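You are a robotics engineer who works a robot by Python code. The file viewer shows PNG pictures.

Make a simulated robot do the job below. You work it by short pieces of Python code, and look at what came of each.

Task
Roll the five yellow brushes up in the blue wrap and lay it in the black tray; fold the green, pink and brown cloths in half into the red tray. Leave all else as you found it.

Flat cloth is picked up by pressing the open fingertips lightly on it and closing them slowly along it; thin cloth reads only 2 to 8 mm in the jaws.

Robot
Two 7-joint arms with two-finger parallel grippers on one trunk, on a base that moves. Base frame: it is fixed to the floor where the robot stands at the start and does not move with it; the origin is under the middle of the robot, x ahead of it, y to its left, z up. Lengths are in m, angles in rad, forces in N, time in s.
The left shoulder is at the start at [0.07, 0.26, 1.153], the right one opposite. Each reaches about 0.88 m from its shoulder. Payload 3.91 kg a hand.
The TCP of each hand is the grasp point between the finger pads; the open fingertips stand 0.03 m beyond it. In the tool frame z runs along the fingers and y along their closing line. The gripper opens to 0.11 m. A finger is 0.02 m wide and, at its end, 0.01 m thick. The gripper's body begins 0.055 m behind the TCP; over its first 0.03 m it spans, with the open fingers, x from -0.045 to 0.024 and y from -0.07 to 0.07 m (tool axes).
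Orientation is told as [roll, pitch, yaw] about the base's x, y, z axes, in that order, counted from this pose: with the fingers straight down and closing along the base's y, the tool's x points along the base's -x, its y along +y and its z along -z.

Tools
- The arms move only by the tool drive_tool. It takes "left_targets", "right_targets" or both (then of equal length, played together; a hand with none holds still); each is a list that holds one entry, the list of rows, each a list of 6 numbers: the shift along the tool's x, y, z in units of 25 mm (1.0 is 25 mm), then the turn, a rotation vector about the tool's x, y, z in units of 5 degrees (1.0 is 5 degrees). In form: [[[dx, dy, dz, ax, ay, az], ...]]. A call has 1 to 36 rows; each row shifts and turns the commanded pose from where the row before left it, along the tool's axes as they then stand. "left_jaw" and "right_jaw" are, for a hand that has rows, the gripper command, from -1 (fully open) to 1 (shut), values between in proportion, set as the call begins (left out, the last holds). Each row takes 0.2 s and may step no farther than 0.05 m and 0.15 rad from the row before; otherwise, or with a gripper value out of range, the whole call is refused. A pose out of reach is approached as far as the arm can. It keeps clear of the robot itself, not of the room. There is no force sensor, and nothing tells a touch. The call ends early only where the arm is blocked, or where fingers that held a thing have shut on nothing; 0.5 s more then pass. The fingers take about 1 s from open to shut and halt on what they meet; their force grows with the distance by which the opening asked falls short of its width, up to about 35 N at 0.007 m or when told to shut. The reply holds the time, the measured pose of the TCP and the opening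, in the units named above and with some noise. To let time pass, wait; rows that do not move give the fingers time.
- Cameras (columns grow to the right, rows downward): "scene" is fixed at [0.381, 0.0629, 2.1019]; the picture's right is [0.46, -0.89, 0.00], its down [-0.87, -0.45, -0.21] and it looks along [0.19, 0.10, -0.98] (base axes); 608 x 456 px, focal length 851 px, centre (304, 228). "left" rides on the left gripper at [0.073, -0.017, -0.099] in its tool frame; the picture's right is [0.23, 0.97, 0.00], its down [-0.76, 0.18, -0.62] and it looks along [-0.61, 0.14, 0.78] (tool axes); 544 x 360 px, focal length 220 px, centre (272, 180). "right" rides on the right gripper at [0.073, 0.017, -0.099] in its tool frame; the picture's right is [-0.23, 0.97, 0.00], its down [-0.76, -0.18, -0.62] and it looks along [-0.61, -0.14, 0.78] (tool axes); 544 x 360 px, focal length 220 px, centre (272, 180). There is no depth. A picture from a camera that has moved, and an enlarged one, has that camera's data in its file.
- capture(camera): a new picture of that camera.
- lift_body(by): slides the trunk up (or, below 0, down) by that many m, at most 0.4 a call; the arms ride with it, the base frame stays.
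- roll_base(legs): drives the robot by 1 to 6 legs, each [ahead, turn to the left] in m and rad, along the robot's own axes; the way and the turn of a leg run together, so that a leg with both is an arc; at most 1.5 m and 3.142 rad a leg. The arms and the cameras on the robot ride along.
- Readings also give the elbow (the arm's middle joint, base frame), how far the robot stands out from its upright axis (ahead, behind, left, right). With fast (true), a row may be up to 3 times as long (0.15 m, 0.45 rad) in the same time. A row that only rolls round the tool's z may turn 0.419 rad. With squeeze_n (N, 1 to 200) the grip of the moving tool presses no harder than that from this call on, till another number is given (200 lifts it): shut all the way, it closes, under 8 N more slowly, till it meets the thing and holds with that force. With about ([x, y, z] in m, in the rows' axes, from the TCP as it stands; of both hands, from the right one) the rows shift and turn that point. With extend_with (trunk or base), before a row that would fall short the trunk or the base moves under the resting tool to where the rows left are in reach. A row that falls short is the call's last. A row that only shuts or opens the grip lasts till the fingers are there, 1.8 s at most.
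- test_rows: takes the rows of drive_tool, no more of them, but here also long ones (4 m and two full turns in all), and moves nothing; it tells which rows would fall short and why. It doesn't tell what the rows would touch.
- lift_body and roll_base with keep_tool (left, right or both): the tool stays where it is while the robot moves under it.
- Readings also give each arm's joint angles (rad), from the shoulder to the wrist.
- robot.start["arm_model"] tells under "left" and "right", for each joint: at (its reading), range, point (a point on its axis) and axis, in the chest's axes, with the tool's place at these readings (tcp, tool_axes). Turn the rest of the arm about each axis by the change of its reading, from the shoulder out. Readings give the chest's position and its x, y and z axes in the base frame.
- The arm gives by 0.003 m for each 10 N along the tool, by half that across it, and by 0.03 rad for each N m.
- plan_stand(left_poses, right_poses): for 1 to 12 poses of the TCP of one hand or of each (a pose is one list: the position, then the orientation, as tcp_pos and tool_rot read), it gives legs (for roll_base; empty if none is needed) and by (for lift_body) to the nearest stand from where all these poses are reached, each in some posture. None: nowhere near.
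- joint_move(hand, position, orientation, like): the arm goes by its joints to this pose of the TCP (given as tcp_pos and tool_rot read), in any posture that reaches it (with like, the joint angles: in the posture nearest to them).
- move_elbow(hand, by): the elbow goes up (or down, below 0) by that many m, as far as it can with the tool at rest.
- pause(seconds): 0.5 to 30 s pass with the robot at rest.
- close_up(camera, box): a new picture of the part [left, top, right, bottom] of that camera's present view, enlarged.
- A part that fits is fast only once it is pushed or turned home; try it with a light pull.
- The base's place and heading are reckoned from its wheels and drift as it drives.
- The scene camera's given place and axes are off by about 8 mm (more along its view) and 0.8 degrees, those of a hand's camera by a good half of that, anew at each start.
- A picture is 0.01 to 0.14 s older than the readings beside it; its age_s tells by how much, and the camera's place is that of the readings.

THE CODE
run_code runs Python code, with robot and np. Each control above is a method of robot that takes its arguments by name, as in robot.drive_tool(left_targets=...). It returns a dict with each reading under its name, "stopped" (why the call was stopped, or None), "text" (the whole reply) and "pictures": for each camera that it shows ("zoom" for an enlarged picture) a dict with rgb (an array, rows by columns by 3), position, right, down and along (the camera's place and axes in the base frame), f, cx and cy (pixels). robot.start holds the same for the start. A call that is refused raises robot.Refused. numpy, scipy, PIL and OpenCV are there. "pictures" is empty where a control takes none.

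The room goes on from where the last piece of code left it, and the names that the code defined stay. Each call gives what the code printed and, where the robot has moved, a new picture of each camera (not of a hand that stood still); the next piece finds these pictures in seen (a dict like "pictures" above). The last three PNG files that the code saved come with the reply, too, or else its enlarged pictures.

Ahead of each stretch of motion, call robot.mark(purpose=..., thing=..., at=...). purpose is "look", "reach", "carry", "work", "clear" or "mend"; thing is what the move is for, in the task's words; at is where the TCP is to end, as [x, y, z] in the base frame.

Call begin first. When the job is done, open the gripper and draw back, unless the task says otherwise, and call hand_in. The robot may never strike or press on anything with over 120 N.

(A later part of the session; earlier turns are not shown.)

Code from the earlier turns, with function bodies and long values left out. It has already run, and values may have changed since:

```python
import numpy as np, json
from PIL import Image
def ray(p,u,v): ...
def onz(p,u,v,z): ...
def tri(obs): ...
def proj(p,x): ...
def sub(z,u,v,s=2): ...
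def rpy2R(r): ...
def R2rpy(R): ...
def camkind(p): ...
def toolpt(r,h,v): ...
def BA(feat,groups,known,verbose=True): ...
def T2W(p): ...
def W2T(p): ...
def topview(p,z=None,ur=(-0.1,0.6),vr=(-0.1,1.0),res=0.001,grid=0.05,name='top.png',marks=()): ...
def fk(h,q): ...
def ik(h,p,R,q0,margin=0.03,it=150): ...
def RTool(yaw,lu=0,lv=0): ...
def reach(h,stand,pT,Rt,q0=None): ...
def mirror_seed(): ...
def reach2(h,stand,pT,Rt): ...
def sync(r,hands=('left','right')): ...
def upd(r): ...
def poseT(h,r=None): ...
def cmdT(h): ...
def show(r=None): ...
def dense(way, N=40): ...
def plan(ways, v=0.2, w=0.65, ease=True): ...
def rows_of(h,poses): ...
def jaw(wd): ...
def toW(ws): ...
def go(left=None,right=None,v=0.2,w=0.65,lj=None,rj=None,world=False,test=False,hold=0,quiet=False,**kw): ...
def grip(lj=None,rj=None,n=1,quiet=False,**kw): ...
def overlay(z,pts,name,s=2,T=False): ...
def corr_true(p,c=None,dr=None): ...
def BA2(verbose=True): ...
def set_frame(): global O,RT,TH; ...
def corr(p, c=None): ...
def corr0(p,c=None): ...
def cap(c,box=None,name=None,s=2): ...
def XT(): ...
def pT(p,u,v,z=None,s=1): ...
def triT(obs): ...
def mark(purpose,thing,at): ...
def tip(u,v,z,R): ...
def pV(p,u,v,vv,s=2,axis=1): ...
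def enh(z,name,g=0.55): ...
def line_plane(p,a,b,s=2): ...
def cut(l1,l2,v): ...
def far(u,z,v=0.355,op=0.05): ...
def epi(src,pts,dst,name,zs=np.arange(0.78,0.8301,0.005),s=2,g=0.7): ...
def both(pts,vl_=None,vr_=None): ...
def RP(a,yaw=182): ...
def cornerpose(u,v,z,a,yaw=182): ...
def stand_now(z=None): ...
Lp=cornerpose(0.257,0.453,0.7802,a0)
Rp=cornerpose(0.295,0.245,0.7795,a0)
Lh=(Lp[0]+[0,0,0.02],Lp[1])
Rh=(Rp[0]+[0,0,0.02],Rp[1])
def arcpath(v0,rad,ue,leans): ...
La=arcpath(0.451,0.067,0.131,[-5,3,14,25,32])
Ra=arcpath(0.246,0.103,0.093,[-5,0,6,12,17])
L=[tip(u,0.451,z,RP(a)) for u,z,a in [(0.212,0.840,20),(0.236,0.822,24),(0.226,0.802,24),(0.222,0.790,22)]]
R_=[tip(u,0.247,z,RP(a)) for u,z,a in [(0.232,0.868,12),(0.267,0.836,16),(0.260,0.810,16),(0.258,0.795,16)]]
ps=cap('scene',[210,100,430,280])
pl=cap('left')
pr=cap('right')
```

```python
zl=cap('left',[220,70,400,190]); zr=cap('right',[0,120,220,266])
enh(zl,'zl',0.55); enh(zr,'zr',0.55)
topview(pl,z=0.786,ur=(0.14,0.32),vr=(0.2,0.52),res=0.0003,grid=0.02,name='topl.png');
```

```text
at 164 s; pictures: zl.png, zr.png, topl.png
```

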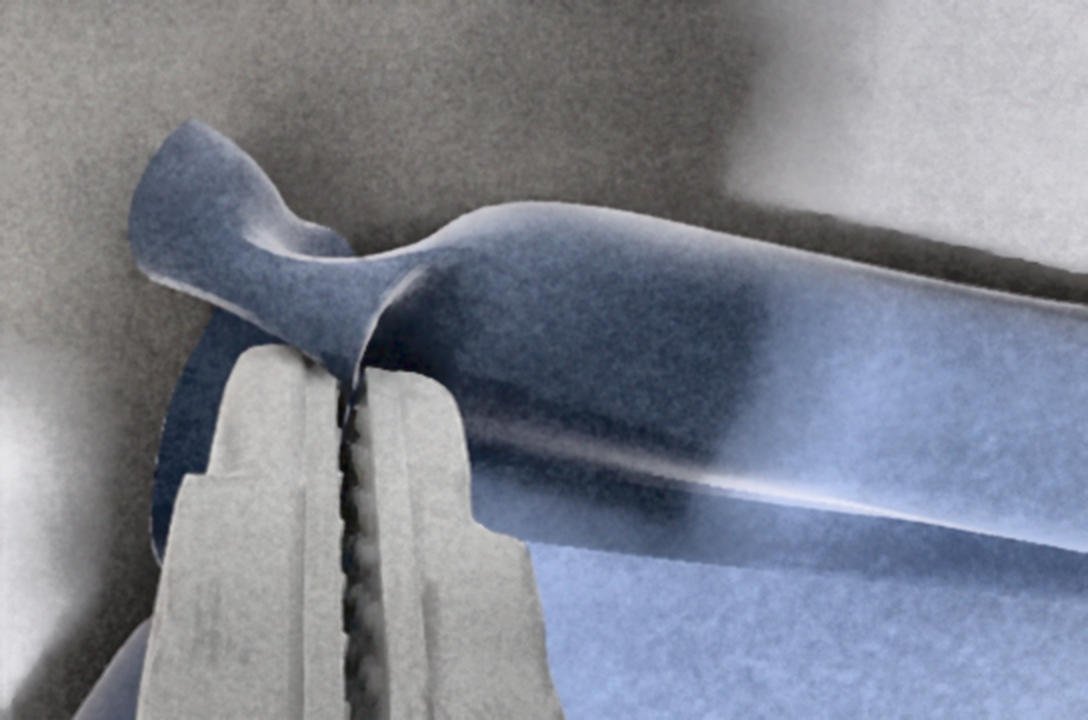

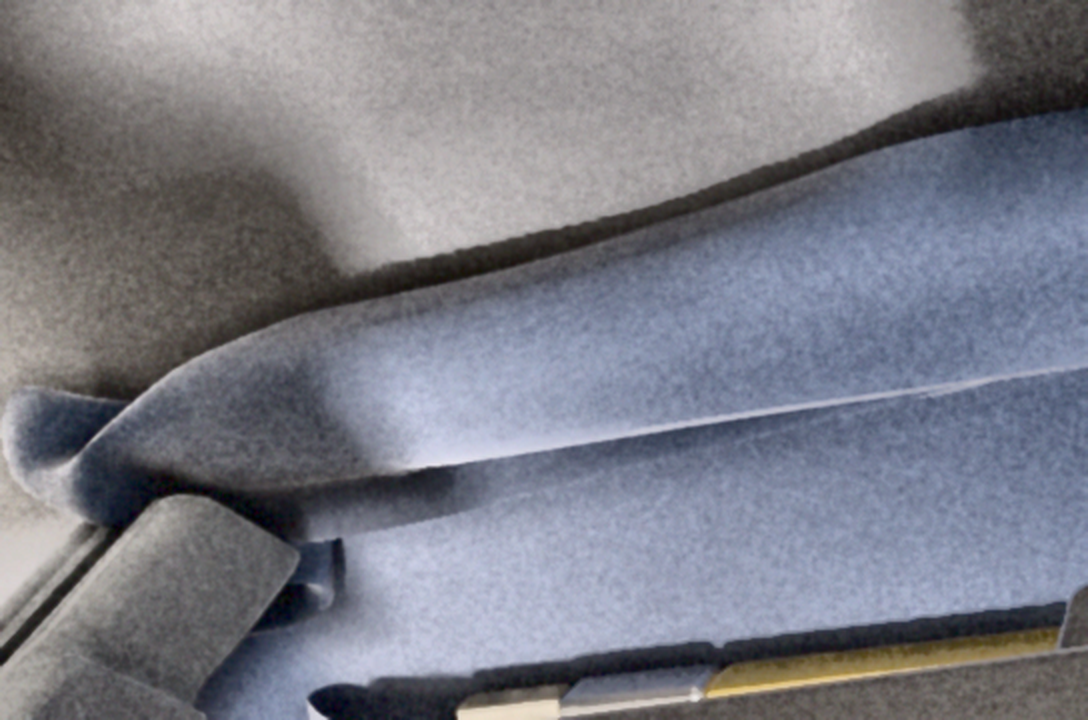

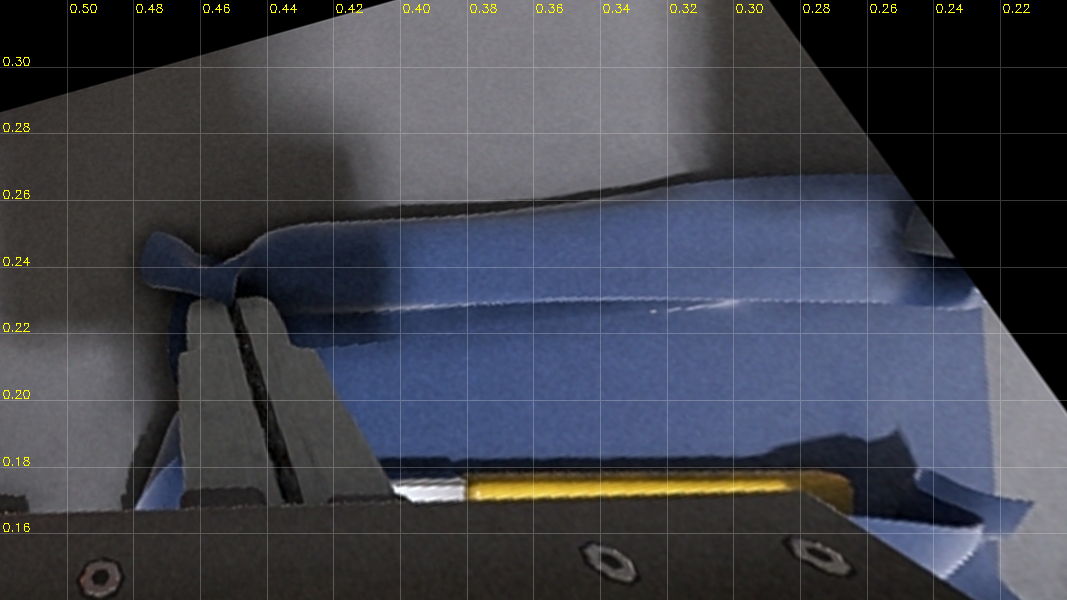

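```python
mark('mend','blue wrap: take the true far left corner',[0.245,0.465,0.835])
grip(lj=0.016,squeeze_n=200)
r=go(left=[tip(0.224,0.452,0.806,RP(18)),tip(0.242,0.464,0.815,RP(0))],v=0.08,lj=0.03)
ps=cap('scene',[210,100,430,280]); pl=cap('left'); zl=cap('left',[200,60,400,192]); zr=cap('right',[0,120,220,266])
enh(ps,'s',0.8); enh(zl,'zl',0.55); enh(zr,'zr',0.55)
```

```text
t 164.3 stopped None chest z 1.1535
  left T [0.2108 0.4513 0.8182] rpy [  -0.1   22.  -178.1] w 0.0156 err mm [0.  0.7 0.4] 0.1 deg q [ 1.77 -0.12 -2.18  1.75 -1.03 -0.28  0.31]
  right T [0.2486 0.2461 0.824 ] rpy [  -0.1   16.  -178.1] w 0.0018 err mm [-1.1 -0.6  0.2] 0.1 deg q [ 1.72  0.44 -2.1   1.85 -1.02 -0.26 -0.24]
t 165.8 stopped None chest z 1.1535
  left T [0.2419 0.4645 0.8457] rpy [   0.     0.  -178.2] w 0.0296 err mm [-0.1  0.5  0.7] 0.2 deg q [ 1.78 -0.06 -2.13  1.42 -1.03  0.29 -0.05]
  right T [0.2486 0.2461 0.8239] rpy [  -0.1   16.  -178.1] w 0.0018 err mm [-1.1 -0.6  0.1] 0.1 deg q [ 1.72  0.45 -2.1   1.84 -1.02 -0.26 -0.25]
at 166 s; pictures: scene, left, s.png, zl.png, zr.png
```

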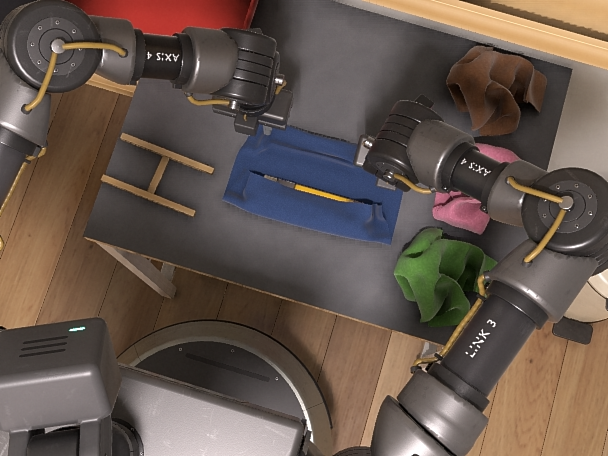

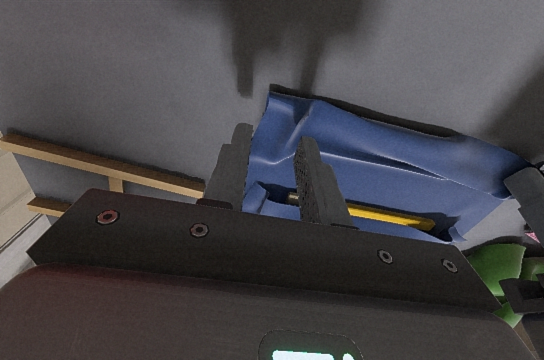

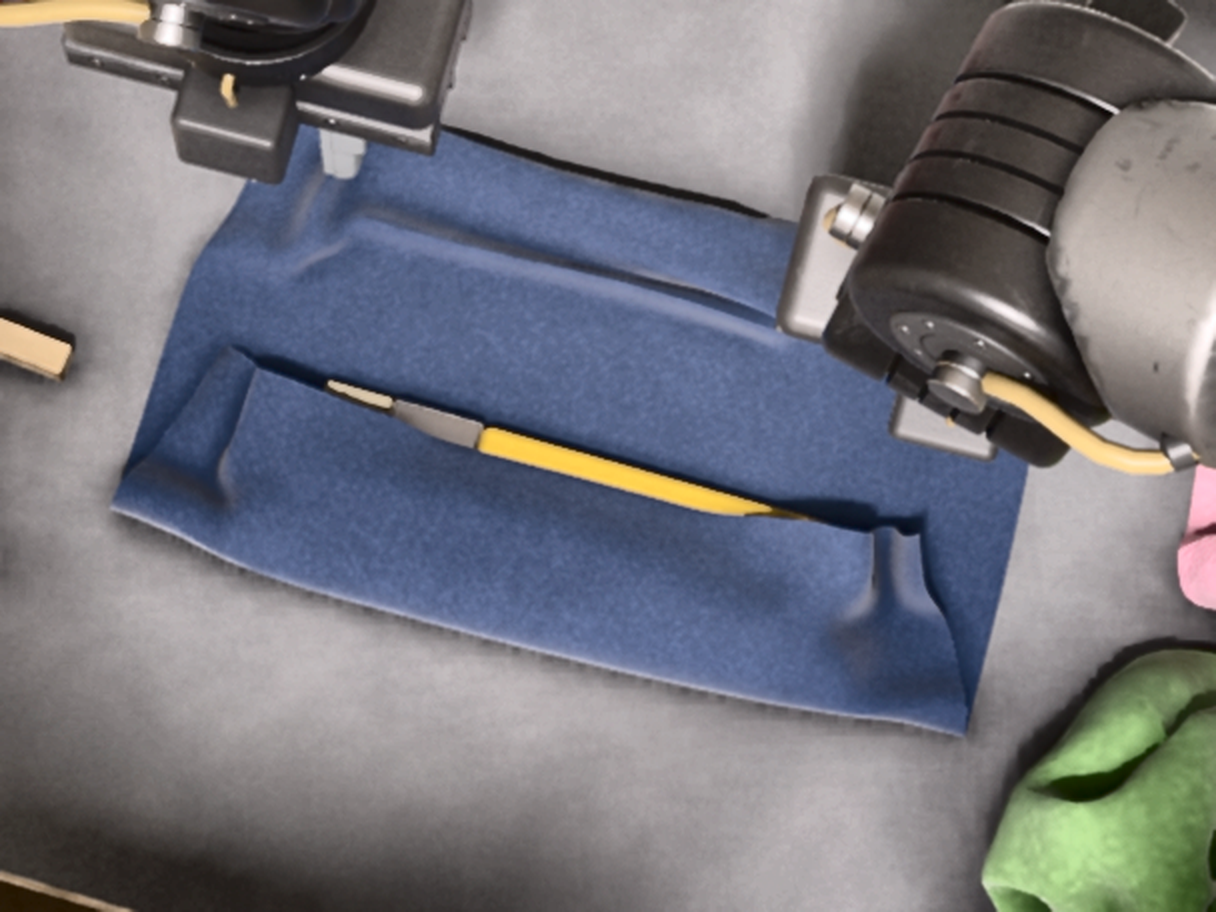

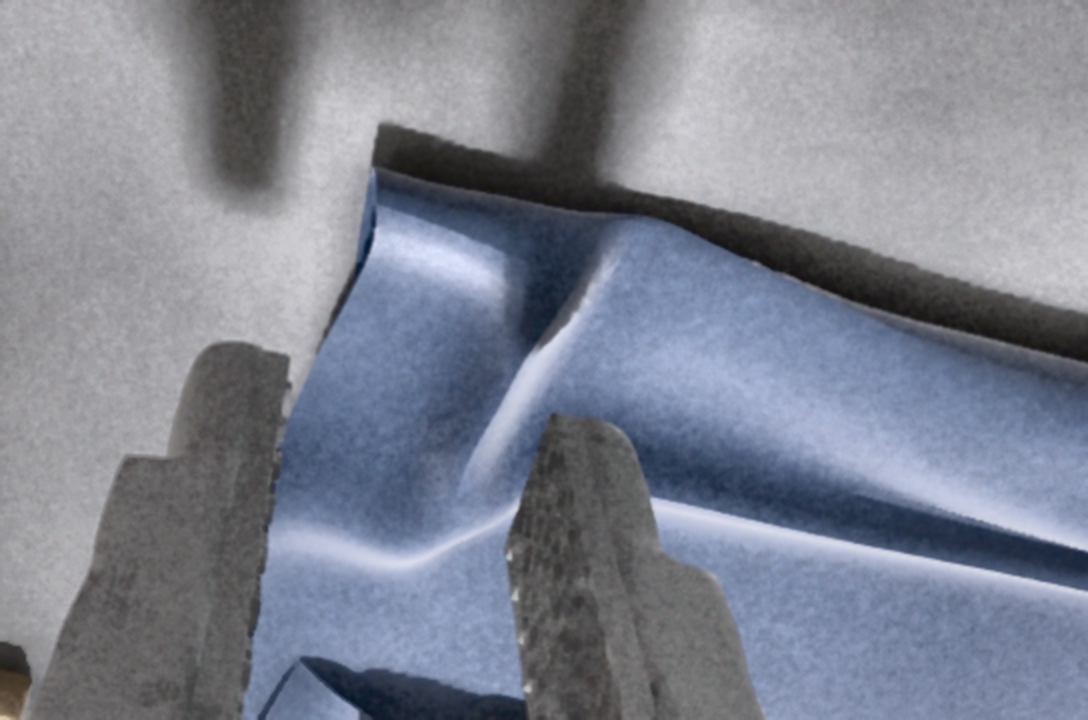

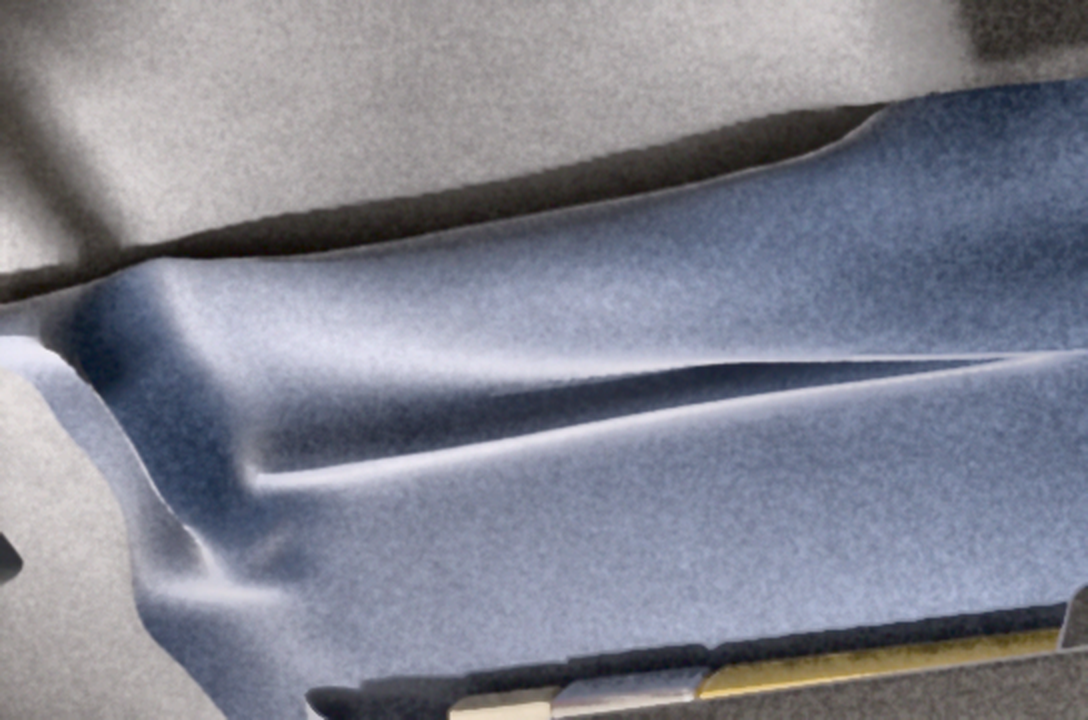

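```python
print(triT([(zl,625/2,222/2),(zr,160/2,260/2)]))
print(triT([(zl,410/2,565/2),(zr,255/2,485/2)]))
for z in (0.781,0.787,0.793):
    print(z,[pT(zl,x,y,z,2).round(4)[:2].tolist() for x,y in [(375,168),(360,255),(600,270),(540,350),(470,470),(410,565)]])
topview(pl,z=0.789,ur=(0.14,0.30),vr=(0.36,0.52),res=0.0002,grid=0.01,name='topl.png');
```

```text
(array([0.2668, 0.4409, 0.782 ]), array([0.0017, 0.0017]))
(array([0.2173, 0.4546, 0.7845]), array([0.0098, 0.0098]))
0.781 [[0.2629, 0.4751], [0.2512, 0.4742], [0.2577, 0.4415], [0.2444, 0.4457], [0.2229, 0.4496], [0.2034, 0.4539]]
0.787 [[0.2647, 0.4754], [0.2534, 0.4746], [0.2596, 0.4431], [0.2468, 0.4471], [0.2261, 0.4509], [0.2073, 0.4551]]
0.793 [[0.2664, 0.4758], [0.2555, 0.475], [0.2615, 0.4447], [0.2492, 0.4486], [0.2293, 0.4522], [0.2112, 0.4562]]
at 166 s; pictures: topl.png
```

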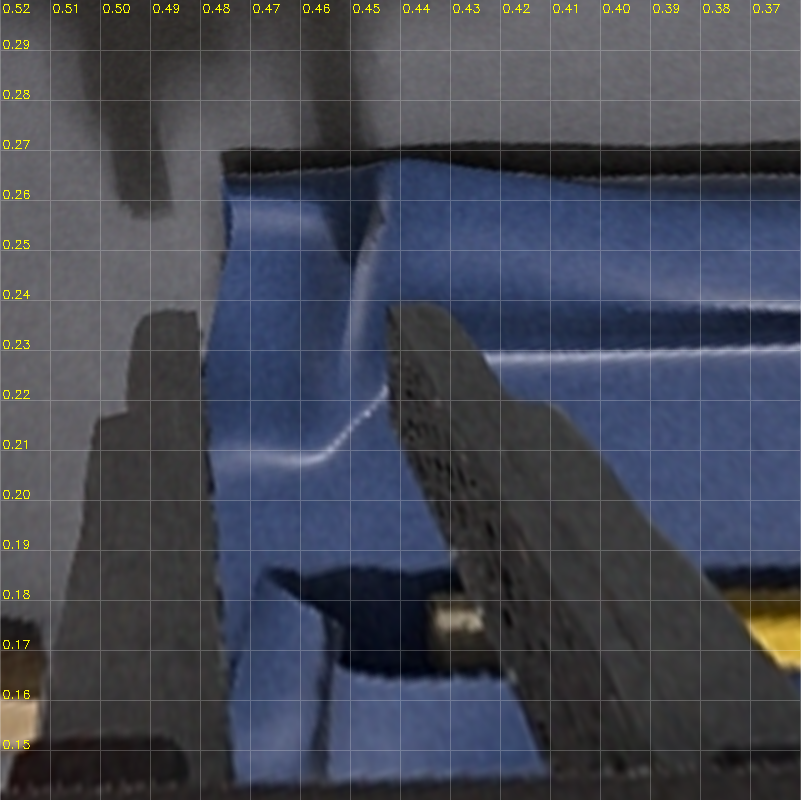

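```python
z1=cap('left',[245,75,305,125]); enh(z1,'z1',0.55)
z2=cap('right',[0,150,90,230]); enh(z2,'z2',0.55)
```

```text
at 166 s; pictures: z1.png, z2.png
```

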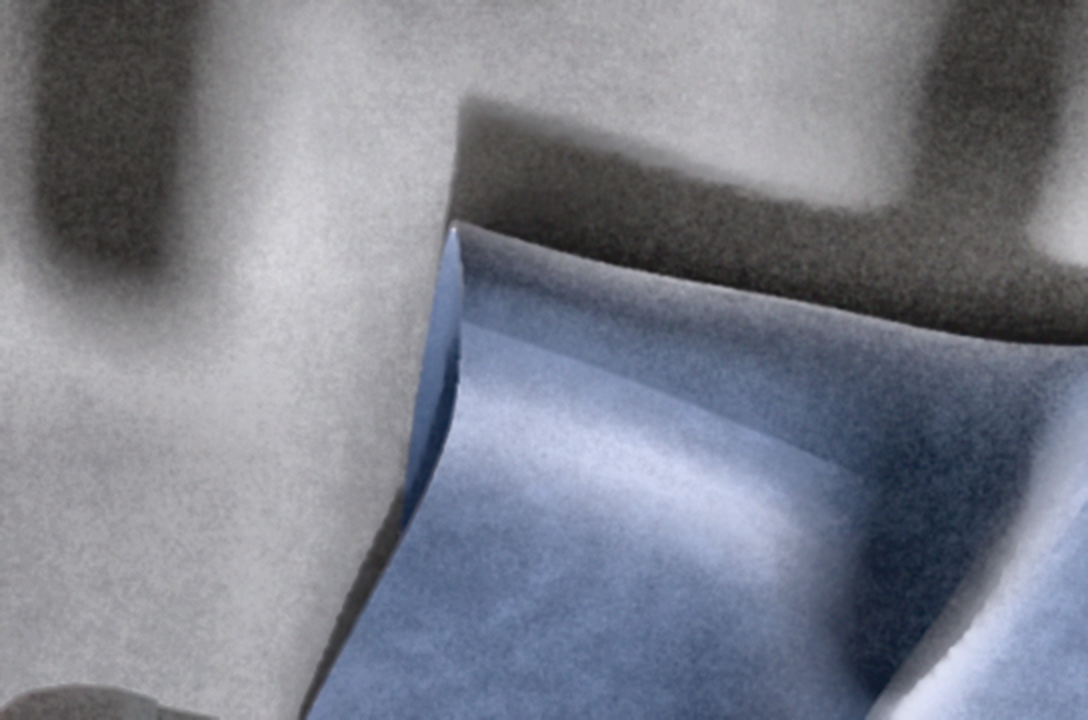

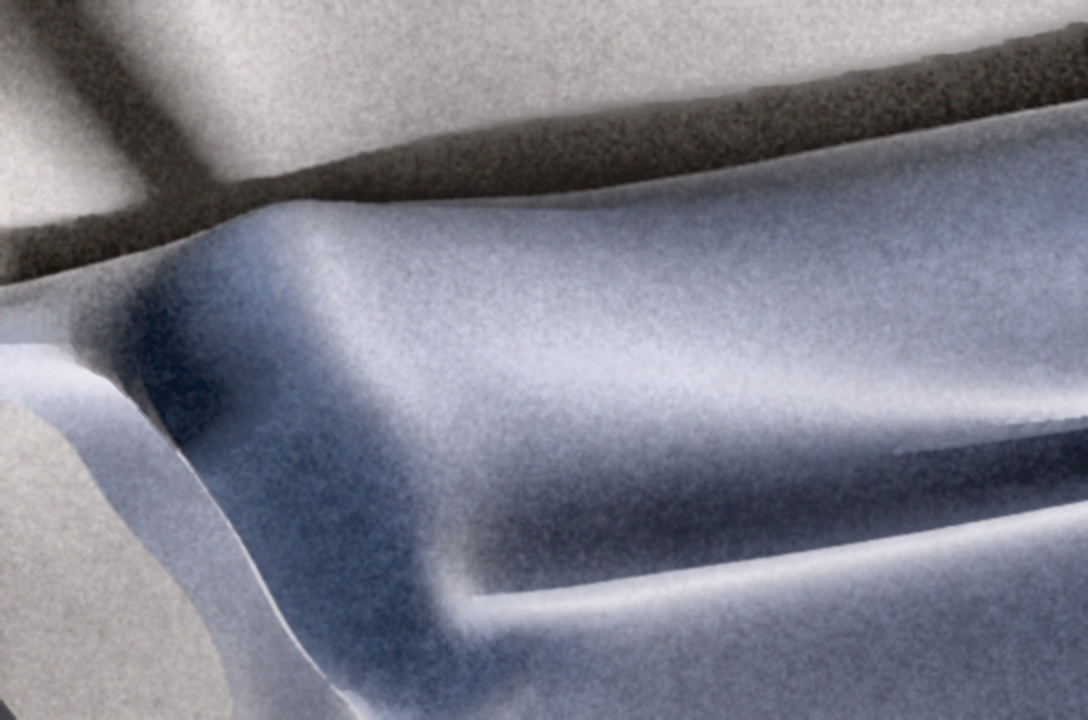

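```python
Lp=cornerpose(0.256,0.453,0.7802,3); Lh=(Lp[0]+[-0.002,0.002,0.018],Lp[1])
R1=tip(0.266,0.250,0.794,RP(10)); R2=tip(0.272,0.253,0.792,RP(5))
r=go(left=[Lh,Lp],right=[R1,R2],v=[0.08,0.04],lj=0.036)
r=grip(lj=0,n=10,squeeze_n=7.5)
ps=cap('scene',[210,100,430,280]); pl=cap('left'); zl=cap('left',[200,60,400,192]); zr=cap('right',[0,100,300,298])
enh(ps,'s',0.8); enh(zl,'zl',0.55); enh(zr,'zr',0.55)
```

```text
t 167.3 stopped None chest z 1.1535
  left T [0.2648 0.4537 0.8117] rpy [   0.     3.  -178.2] w 0.0356 err mm [0.4 0.4 1. ] 0.2 deg q [ 1.71 -0.11 -2.18  1.29 -0.99  0.25 -0.1 ]
  right T [0.2679 0.2524 0.8224] rpy [  -0.1    4.9 -177.9] w 0.0018 err mm [-1.5 -0.5  0.5] 0.2 deg q [ 1.71  0.37 -2.08  1.6  -1.07  0.04 -0.38]
t 171.7 stopped None chest z 1.1535
  left T [0.2646 0.4535 0.8119] rpy [   0.3    2.8 -178.2] w 0.0024 err mm [0.2 0.2 1.2] 0.4 deg q [ 1.71 -0.11 -2.18  1.29 -0.99  0.25 -0.1 ]
  right T [0.2682 0.2525 0.8223] rpy [  -0.2    4.9 -178.1] w 0.0018 err mm [-1.2 -0.5  0.4] 0.2 deg q [ 1.71  0.37 -2.08  1.6  -1.07  0.04 -0.38]
at 172 s; pictures: scene, right, left, s.png, zl.png, zr.png
```

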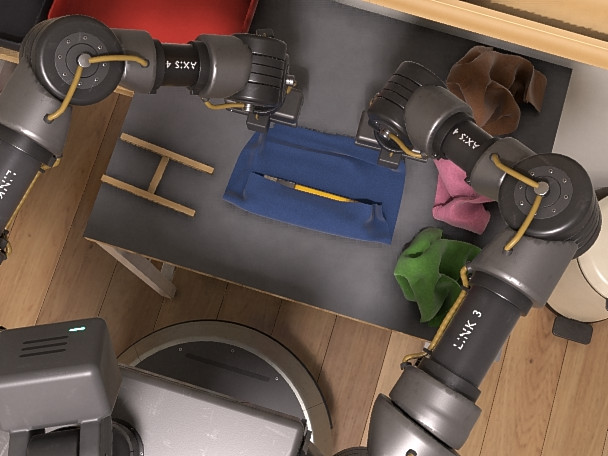

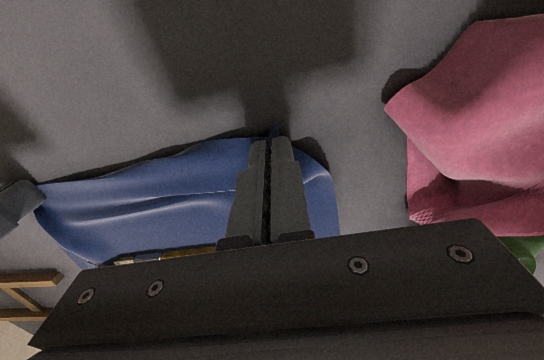

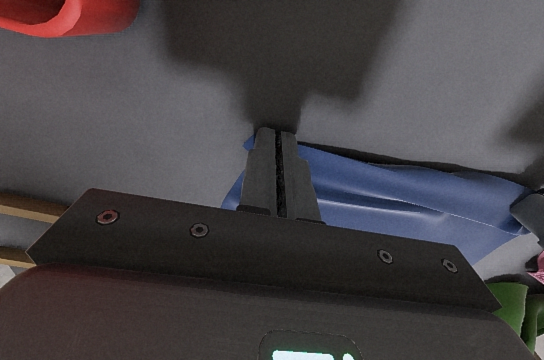

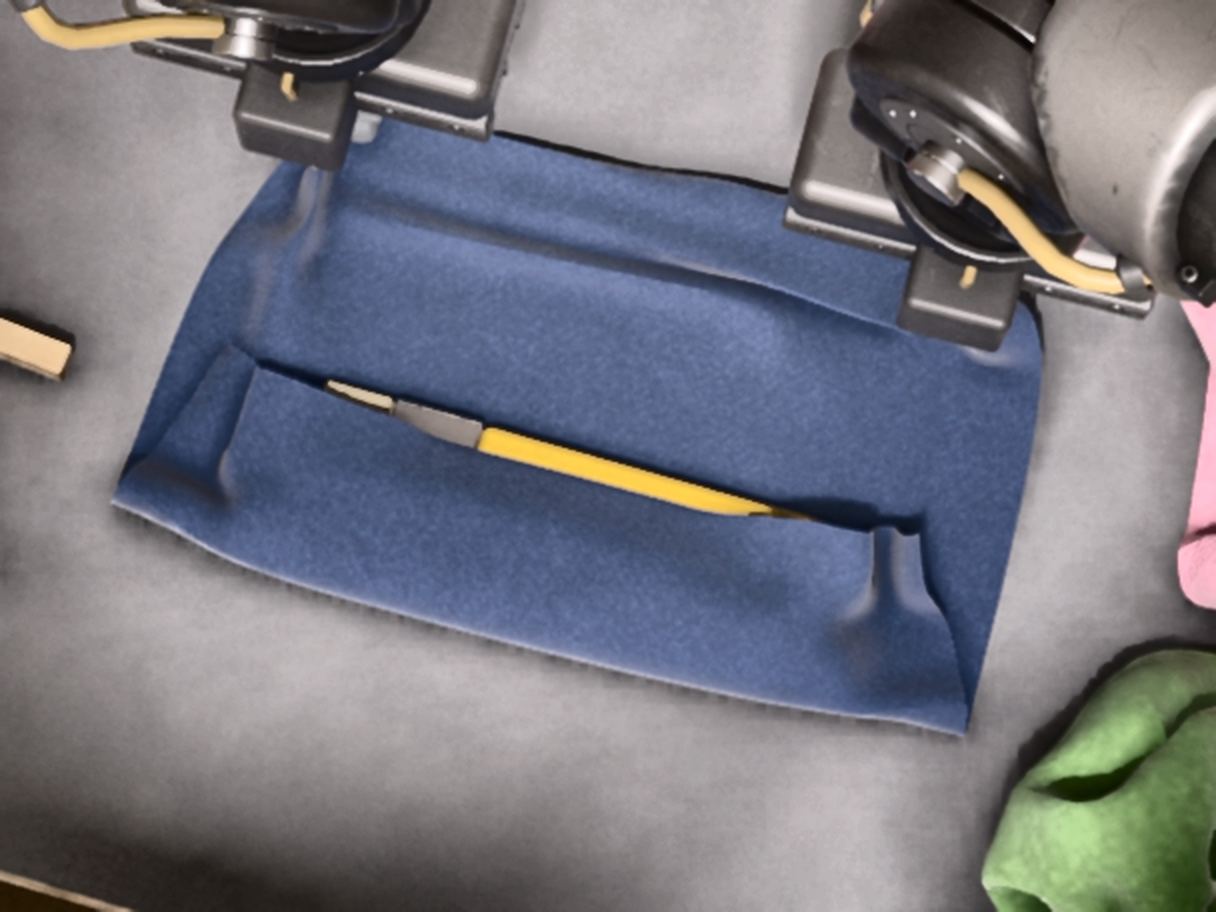

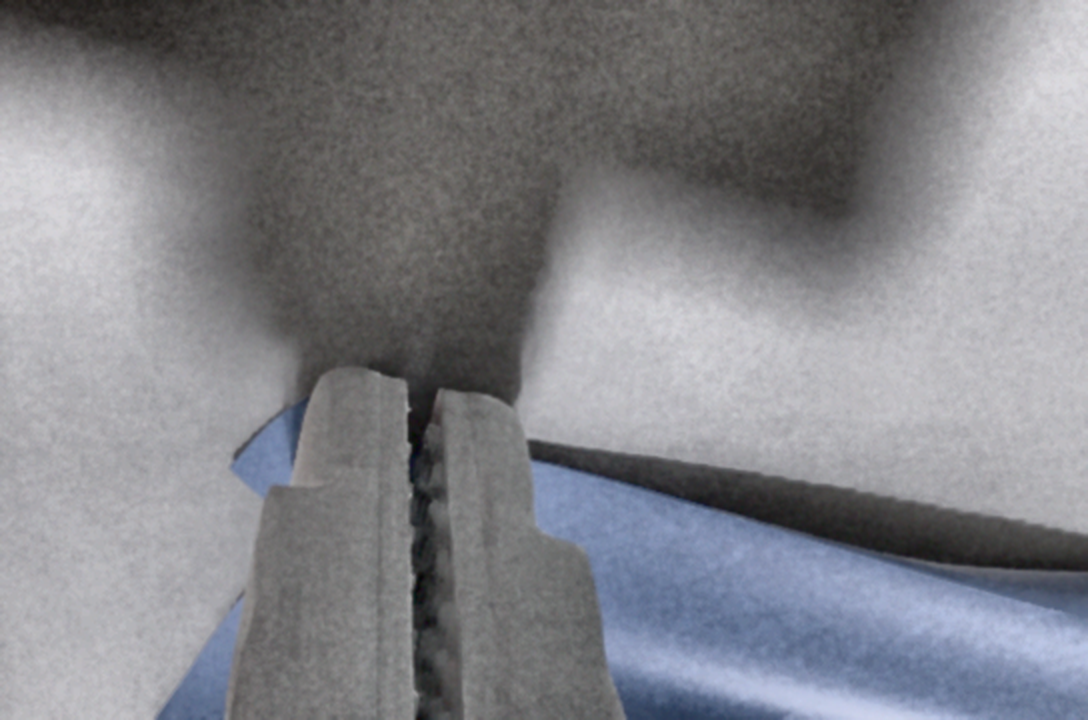

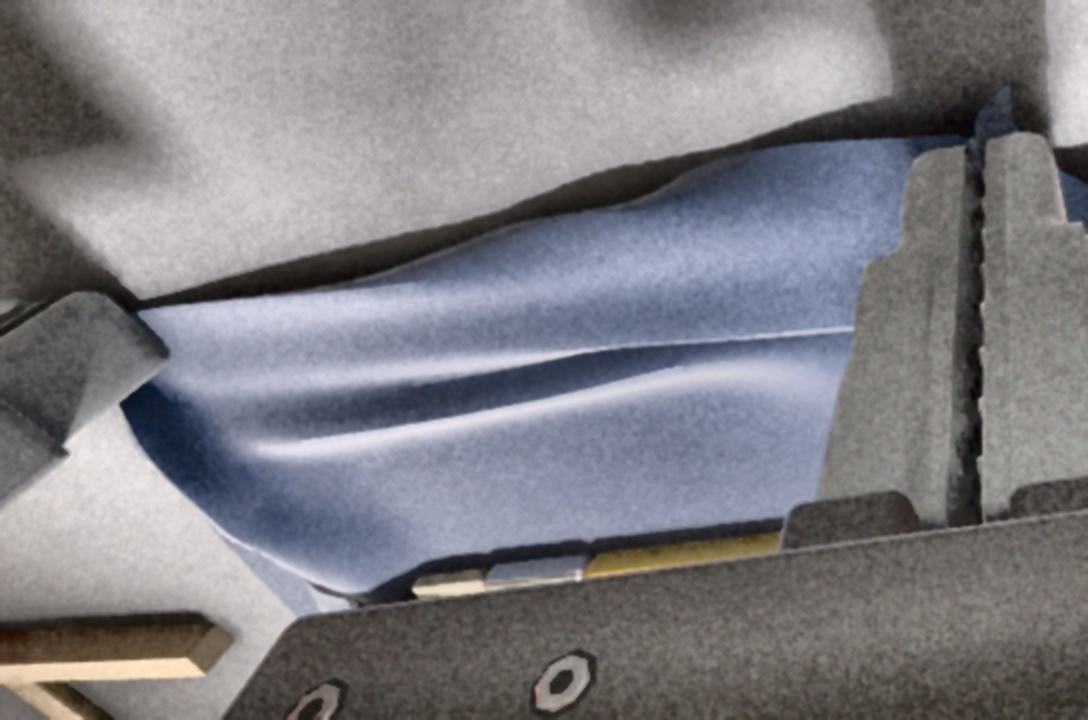

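```python
def arcpath(v0,rad,ue,leans):
    hu,hz=0.178,0.782
    P=[(hu+rad*0.82,hz+rad*0.55),(hu+rad*0.35,hz+rad*0.92),(hu-rad*0.2,hz+rad*0.96),((hu-rad*0.2+ue)/2-0.006,(hz+rad*0.96+0.815)/2+0.008),(ue,0.815)]
    return [tip(u,v0,z,RP(a)) for (u,z),a in zip(P,leans)]
La=arcpath(0.453,0.088,0.105,[5,10,17,25,30]); Ra=arcpath(0.251,0.103,0.090,[5,6,9,13,16])
t=go(left=La,right=Ra,v=0.09,test=True)
if 'every row' in t['text']:
    mark('work','blue wrap: bring the tail over the bundle',[0.088,0.35,0.842])
    r=go(left=La,right=Ra,v=0.09,lj=0,rj=0,squeeze_n=13)
    ps=cap('scene',[210,100,430,280]); pl=cap('left'); pr=cap('right')
    enh(ps,'s',0.8); enh(pl,'l',0.7); enh(pr,'r',0.7)
```

```text
17 rows: every row is in reach
t 175.6 stopped None chest z 1.1532
  left T [0.0905 0.4527 0.8427] rpy [   0.3   29.7 -178.1] w 0.0022 err mm [0.5 0.2 1.7] 0.5 deg q [ 1.86 -0.37 -2.16  2.19 -1.28 -0.46  1.02]
  right T [0.081  0.2512 0.8451] rpy [  -0.4   16.2 -178.1] w 0.002 err mm [-0.8  0.5  1.3] 0.4 deg q [ 1.76  0.36 -2.11  2.49 -1.26 -0.51  0.48]
at 176 s; pictures: scene, right, left, s.png, l.png, r.png
```

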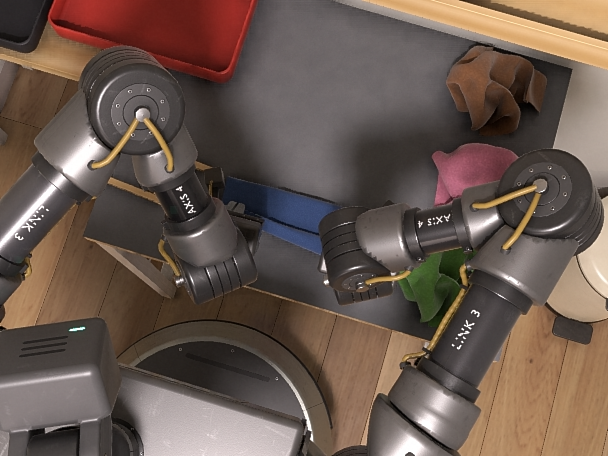

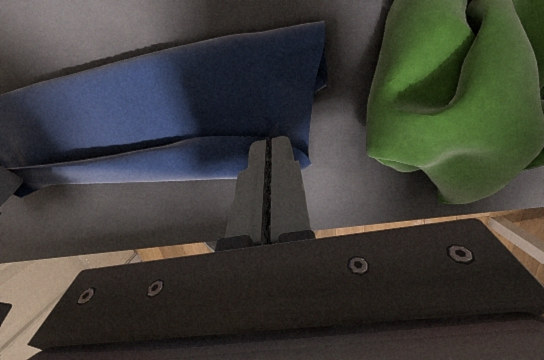

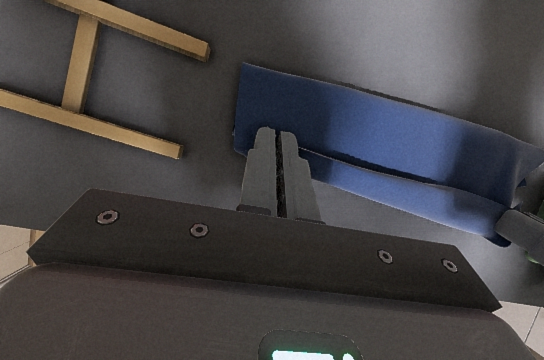

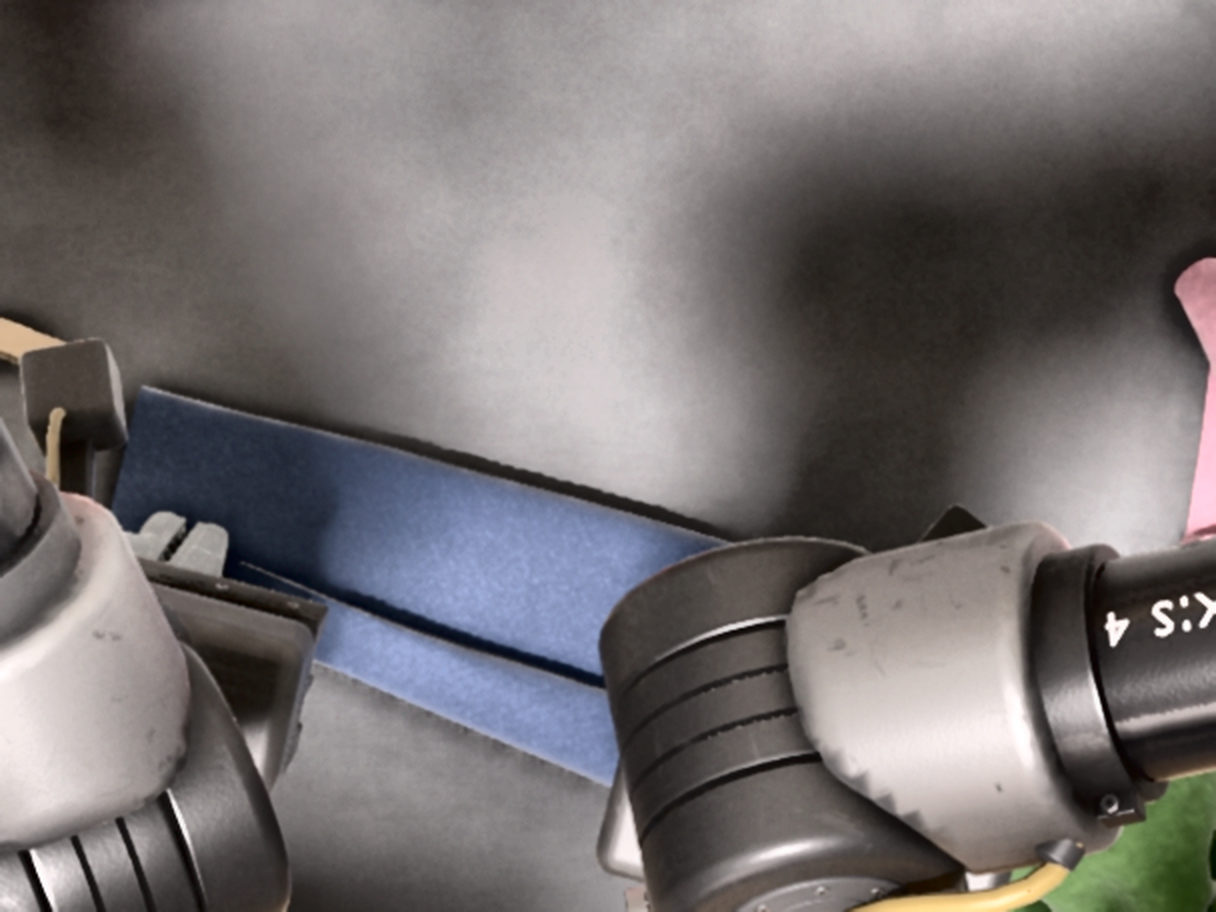

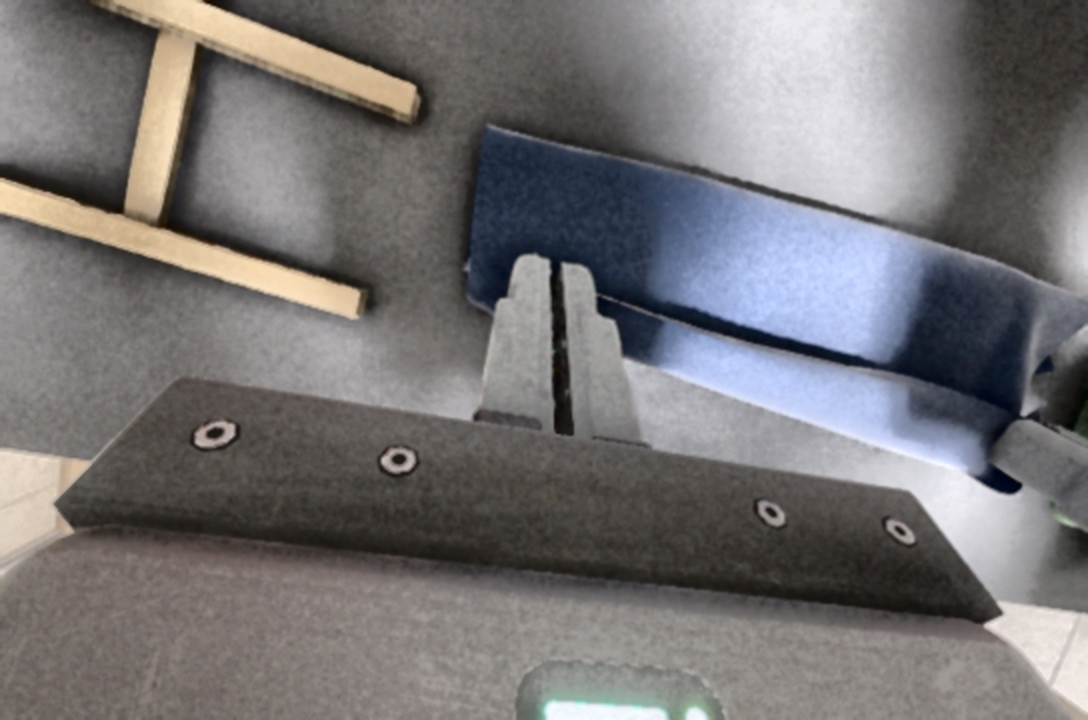

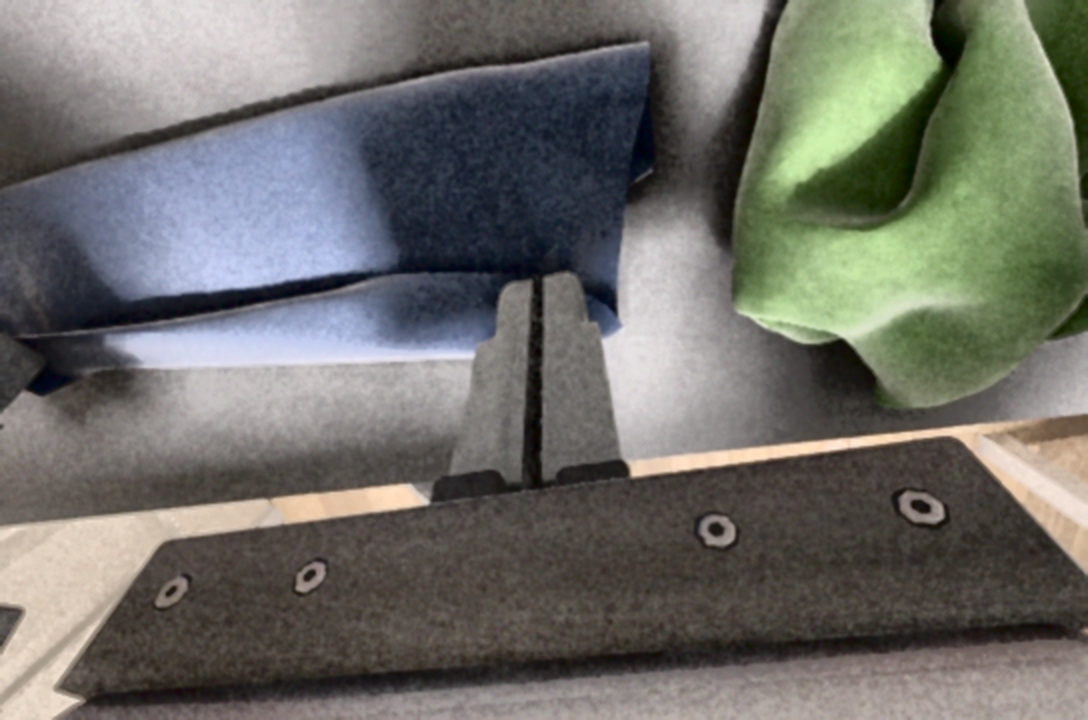

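```python
L=[tip(0.075,0.454,0.822,RP(22)),(np.array([0.075,0.45,0.885]),RP(6))]
R_=[tip(0.066,0.250,0.824,RP(9)),(np.array([0.075,0.235,0.89]),RP(2))]
t=go(left=L,right=R_,v=0.09,test=True)
if 'every row' in t['text']:
    mark('clear','blue wrap: let go of the tail',[0.075,0.35,0.885])
    grip(lj=0.028,rj=0.028,squeeze_n=200)
    r=go(left=L,right=R_,v=0.1)
    ps=cap('scene',[210,100,430,280]); pl=cap('left'); pr=cap('right')
    enh(ps,'s',0.8); enh(pl,'l',0.7); enh(pr,'r',0.7)
```

```text
5 rows: every row is in reach
t 176.5 stopped None chest z 1.1532
  left T [0.0905 0.4527 0.8413] rpy [   0.1   30.2 -178.2] w 0.0282 err mm [0.5 0.2 0.3] 0.4 deg q [ 1.86 -0.38 -2.17  2.19 -1.29 -0.46  1.03]
  right T [0.0802 0.25   0.844 ] rpy [  -0.4   16.1 -178.1] w 0.028 err mm [-1.5 -0.7  0.2] 0.4 deg q [ 1.75  0.36 -2.11  2.5  -1.26 -0.52  0.48]
t 178.1 stopped None chest z 1.1531
  left T [0.0756 0.4501 0.8859] rpy [  -0.2    6.2 -177.9] w 0.0282 err mm [0.6 0.1 0.9] 0.3 deg q [ 1.9  -0.1  -1.95  2.11 -1.12 -0.    0.62]
  right T [0.0736 0.2345 0.8903] rpy [  -0.2    2.1 -177.8] w 0.028 err mm [-1.4 -0.5  0.3] 0.3 deg q [ 1.9   0.51 -2.03  2.43 -1.17 -0.07  0.25]
at 178 s; pictures: scene, right, left, s.png, l.png, r.png
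```

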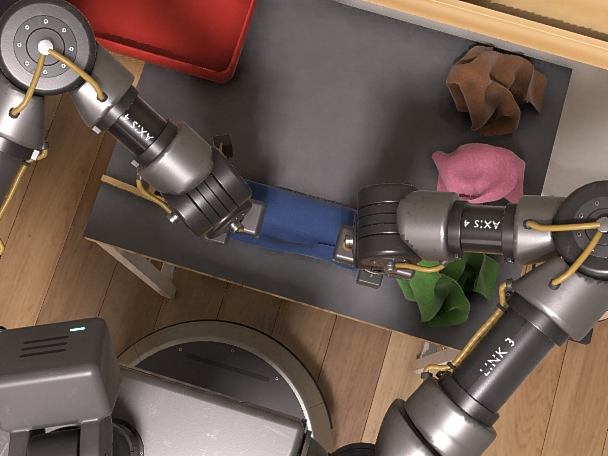

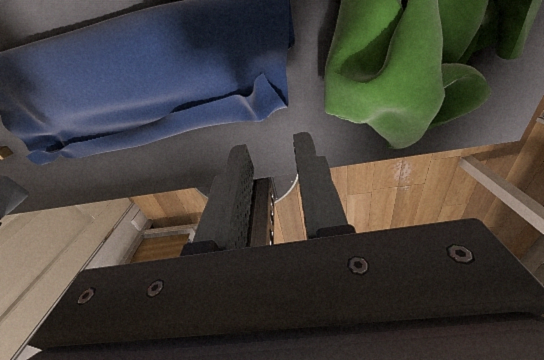

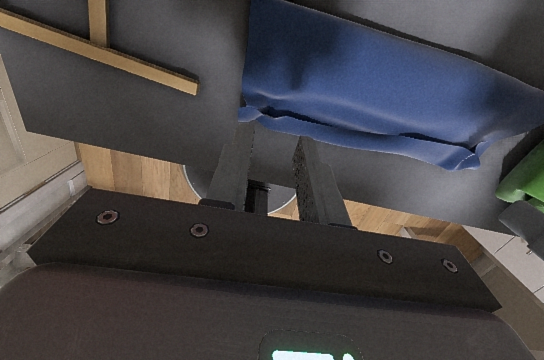

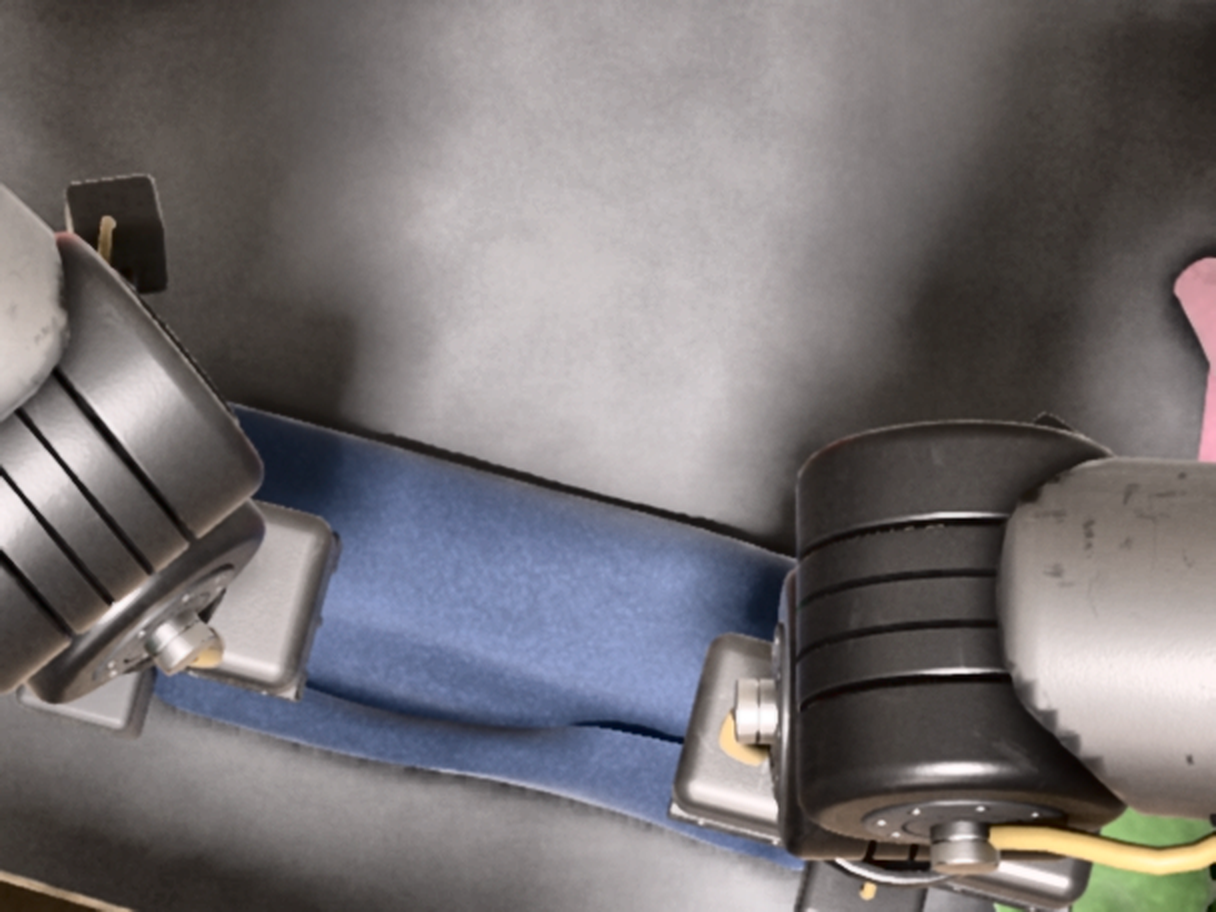

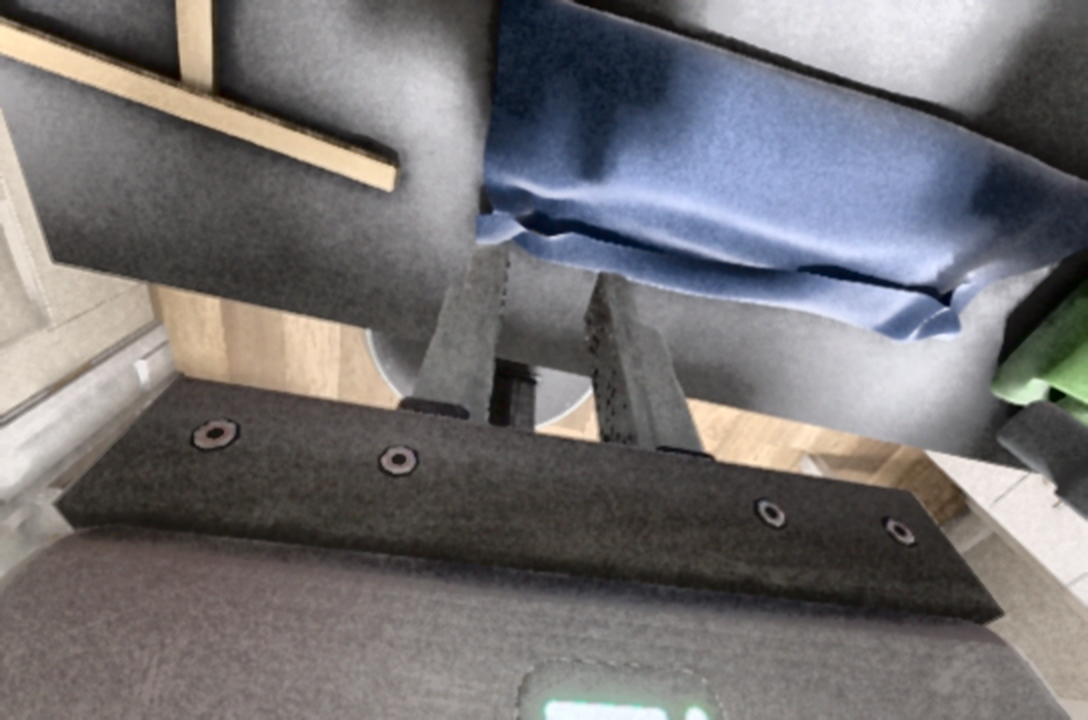

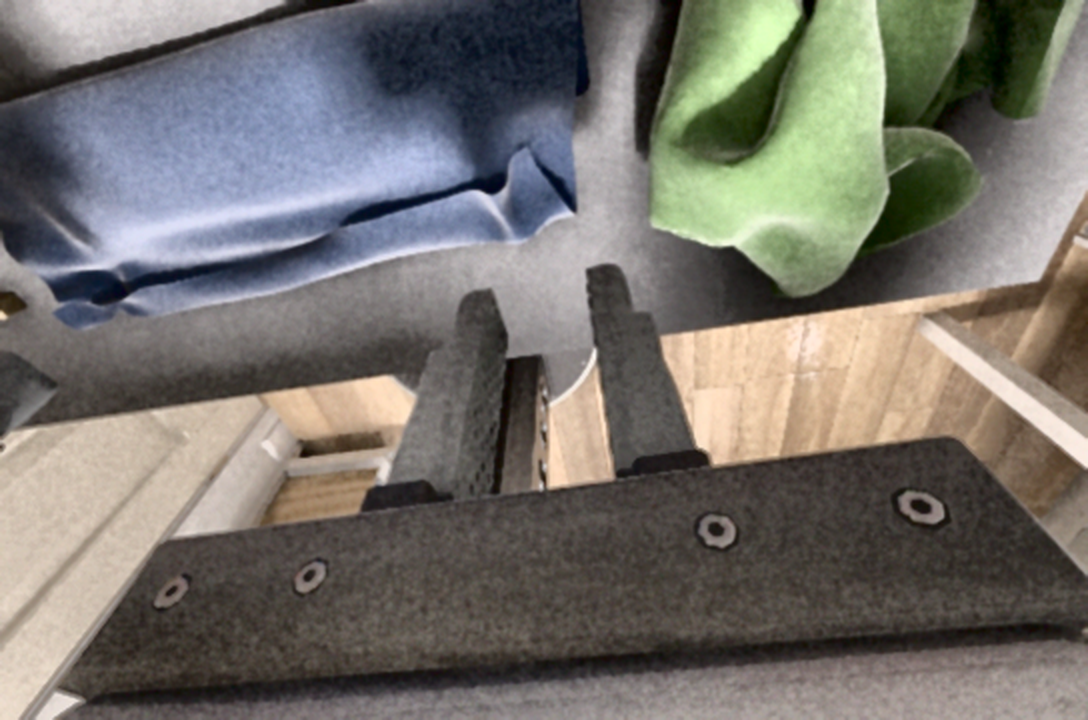

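```python
topview(ps,z=0.79,ur=(0.04,0.20),vr=(0.18,0.52),res=0.0003,grid=0.02,name='top.png')
a=topview(pl,z=0.788,ur=(0.04,0.20),vr=(0.18,0.52),res=0.0003,grid=0.02,name=None)
b=topview(pr,z=0.788,ur=(0.04,0.20),vr=(0.18,0.52),res=0.0003,grid=0.02,name=None)
Image.fromarray((255*(np.vstack([a,b])/255.)**0.65).astype(np.uint8)).save('toplr.png')
pS=cap('scene')
topview(pS,z=0.818,ur=(0.1,0.6),vr=(0.45,1.25),res=0.0007,grid=0.05,name='toptray.png');
```

```text
at 178 s; pictures: top.png, toplr.png, toptray.png
```

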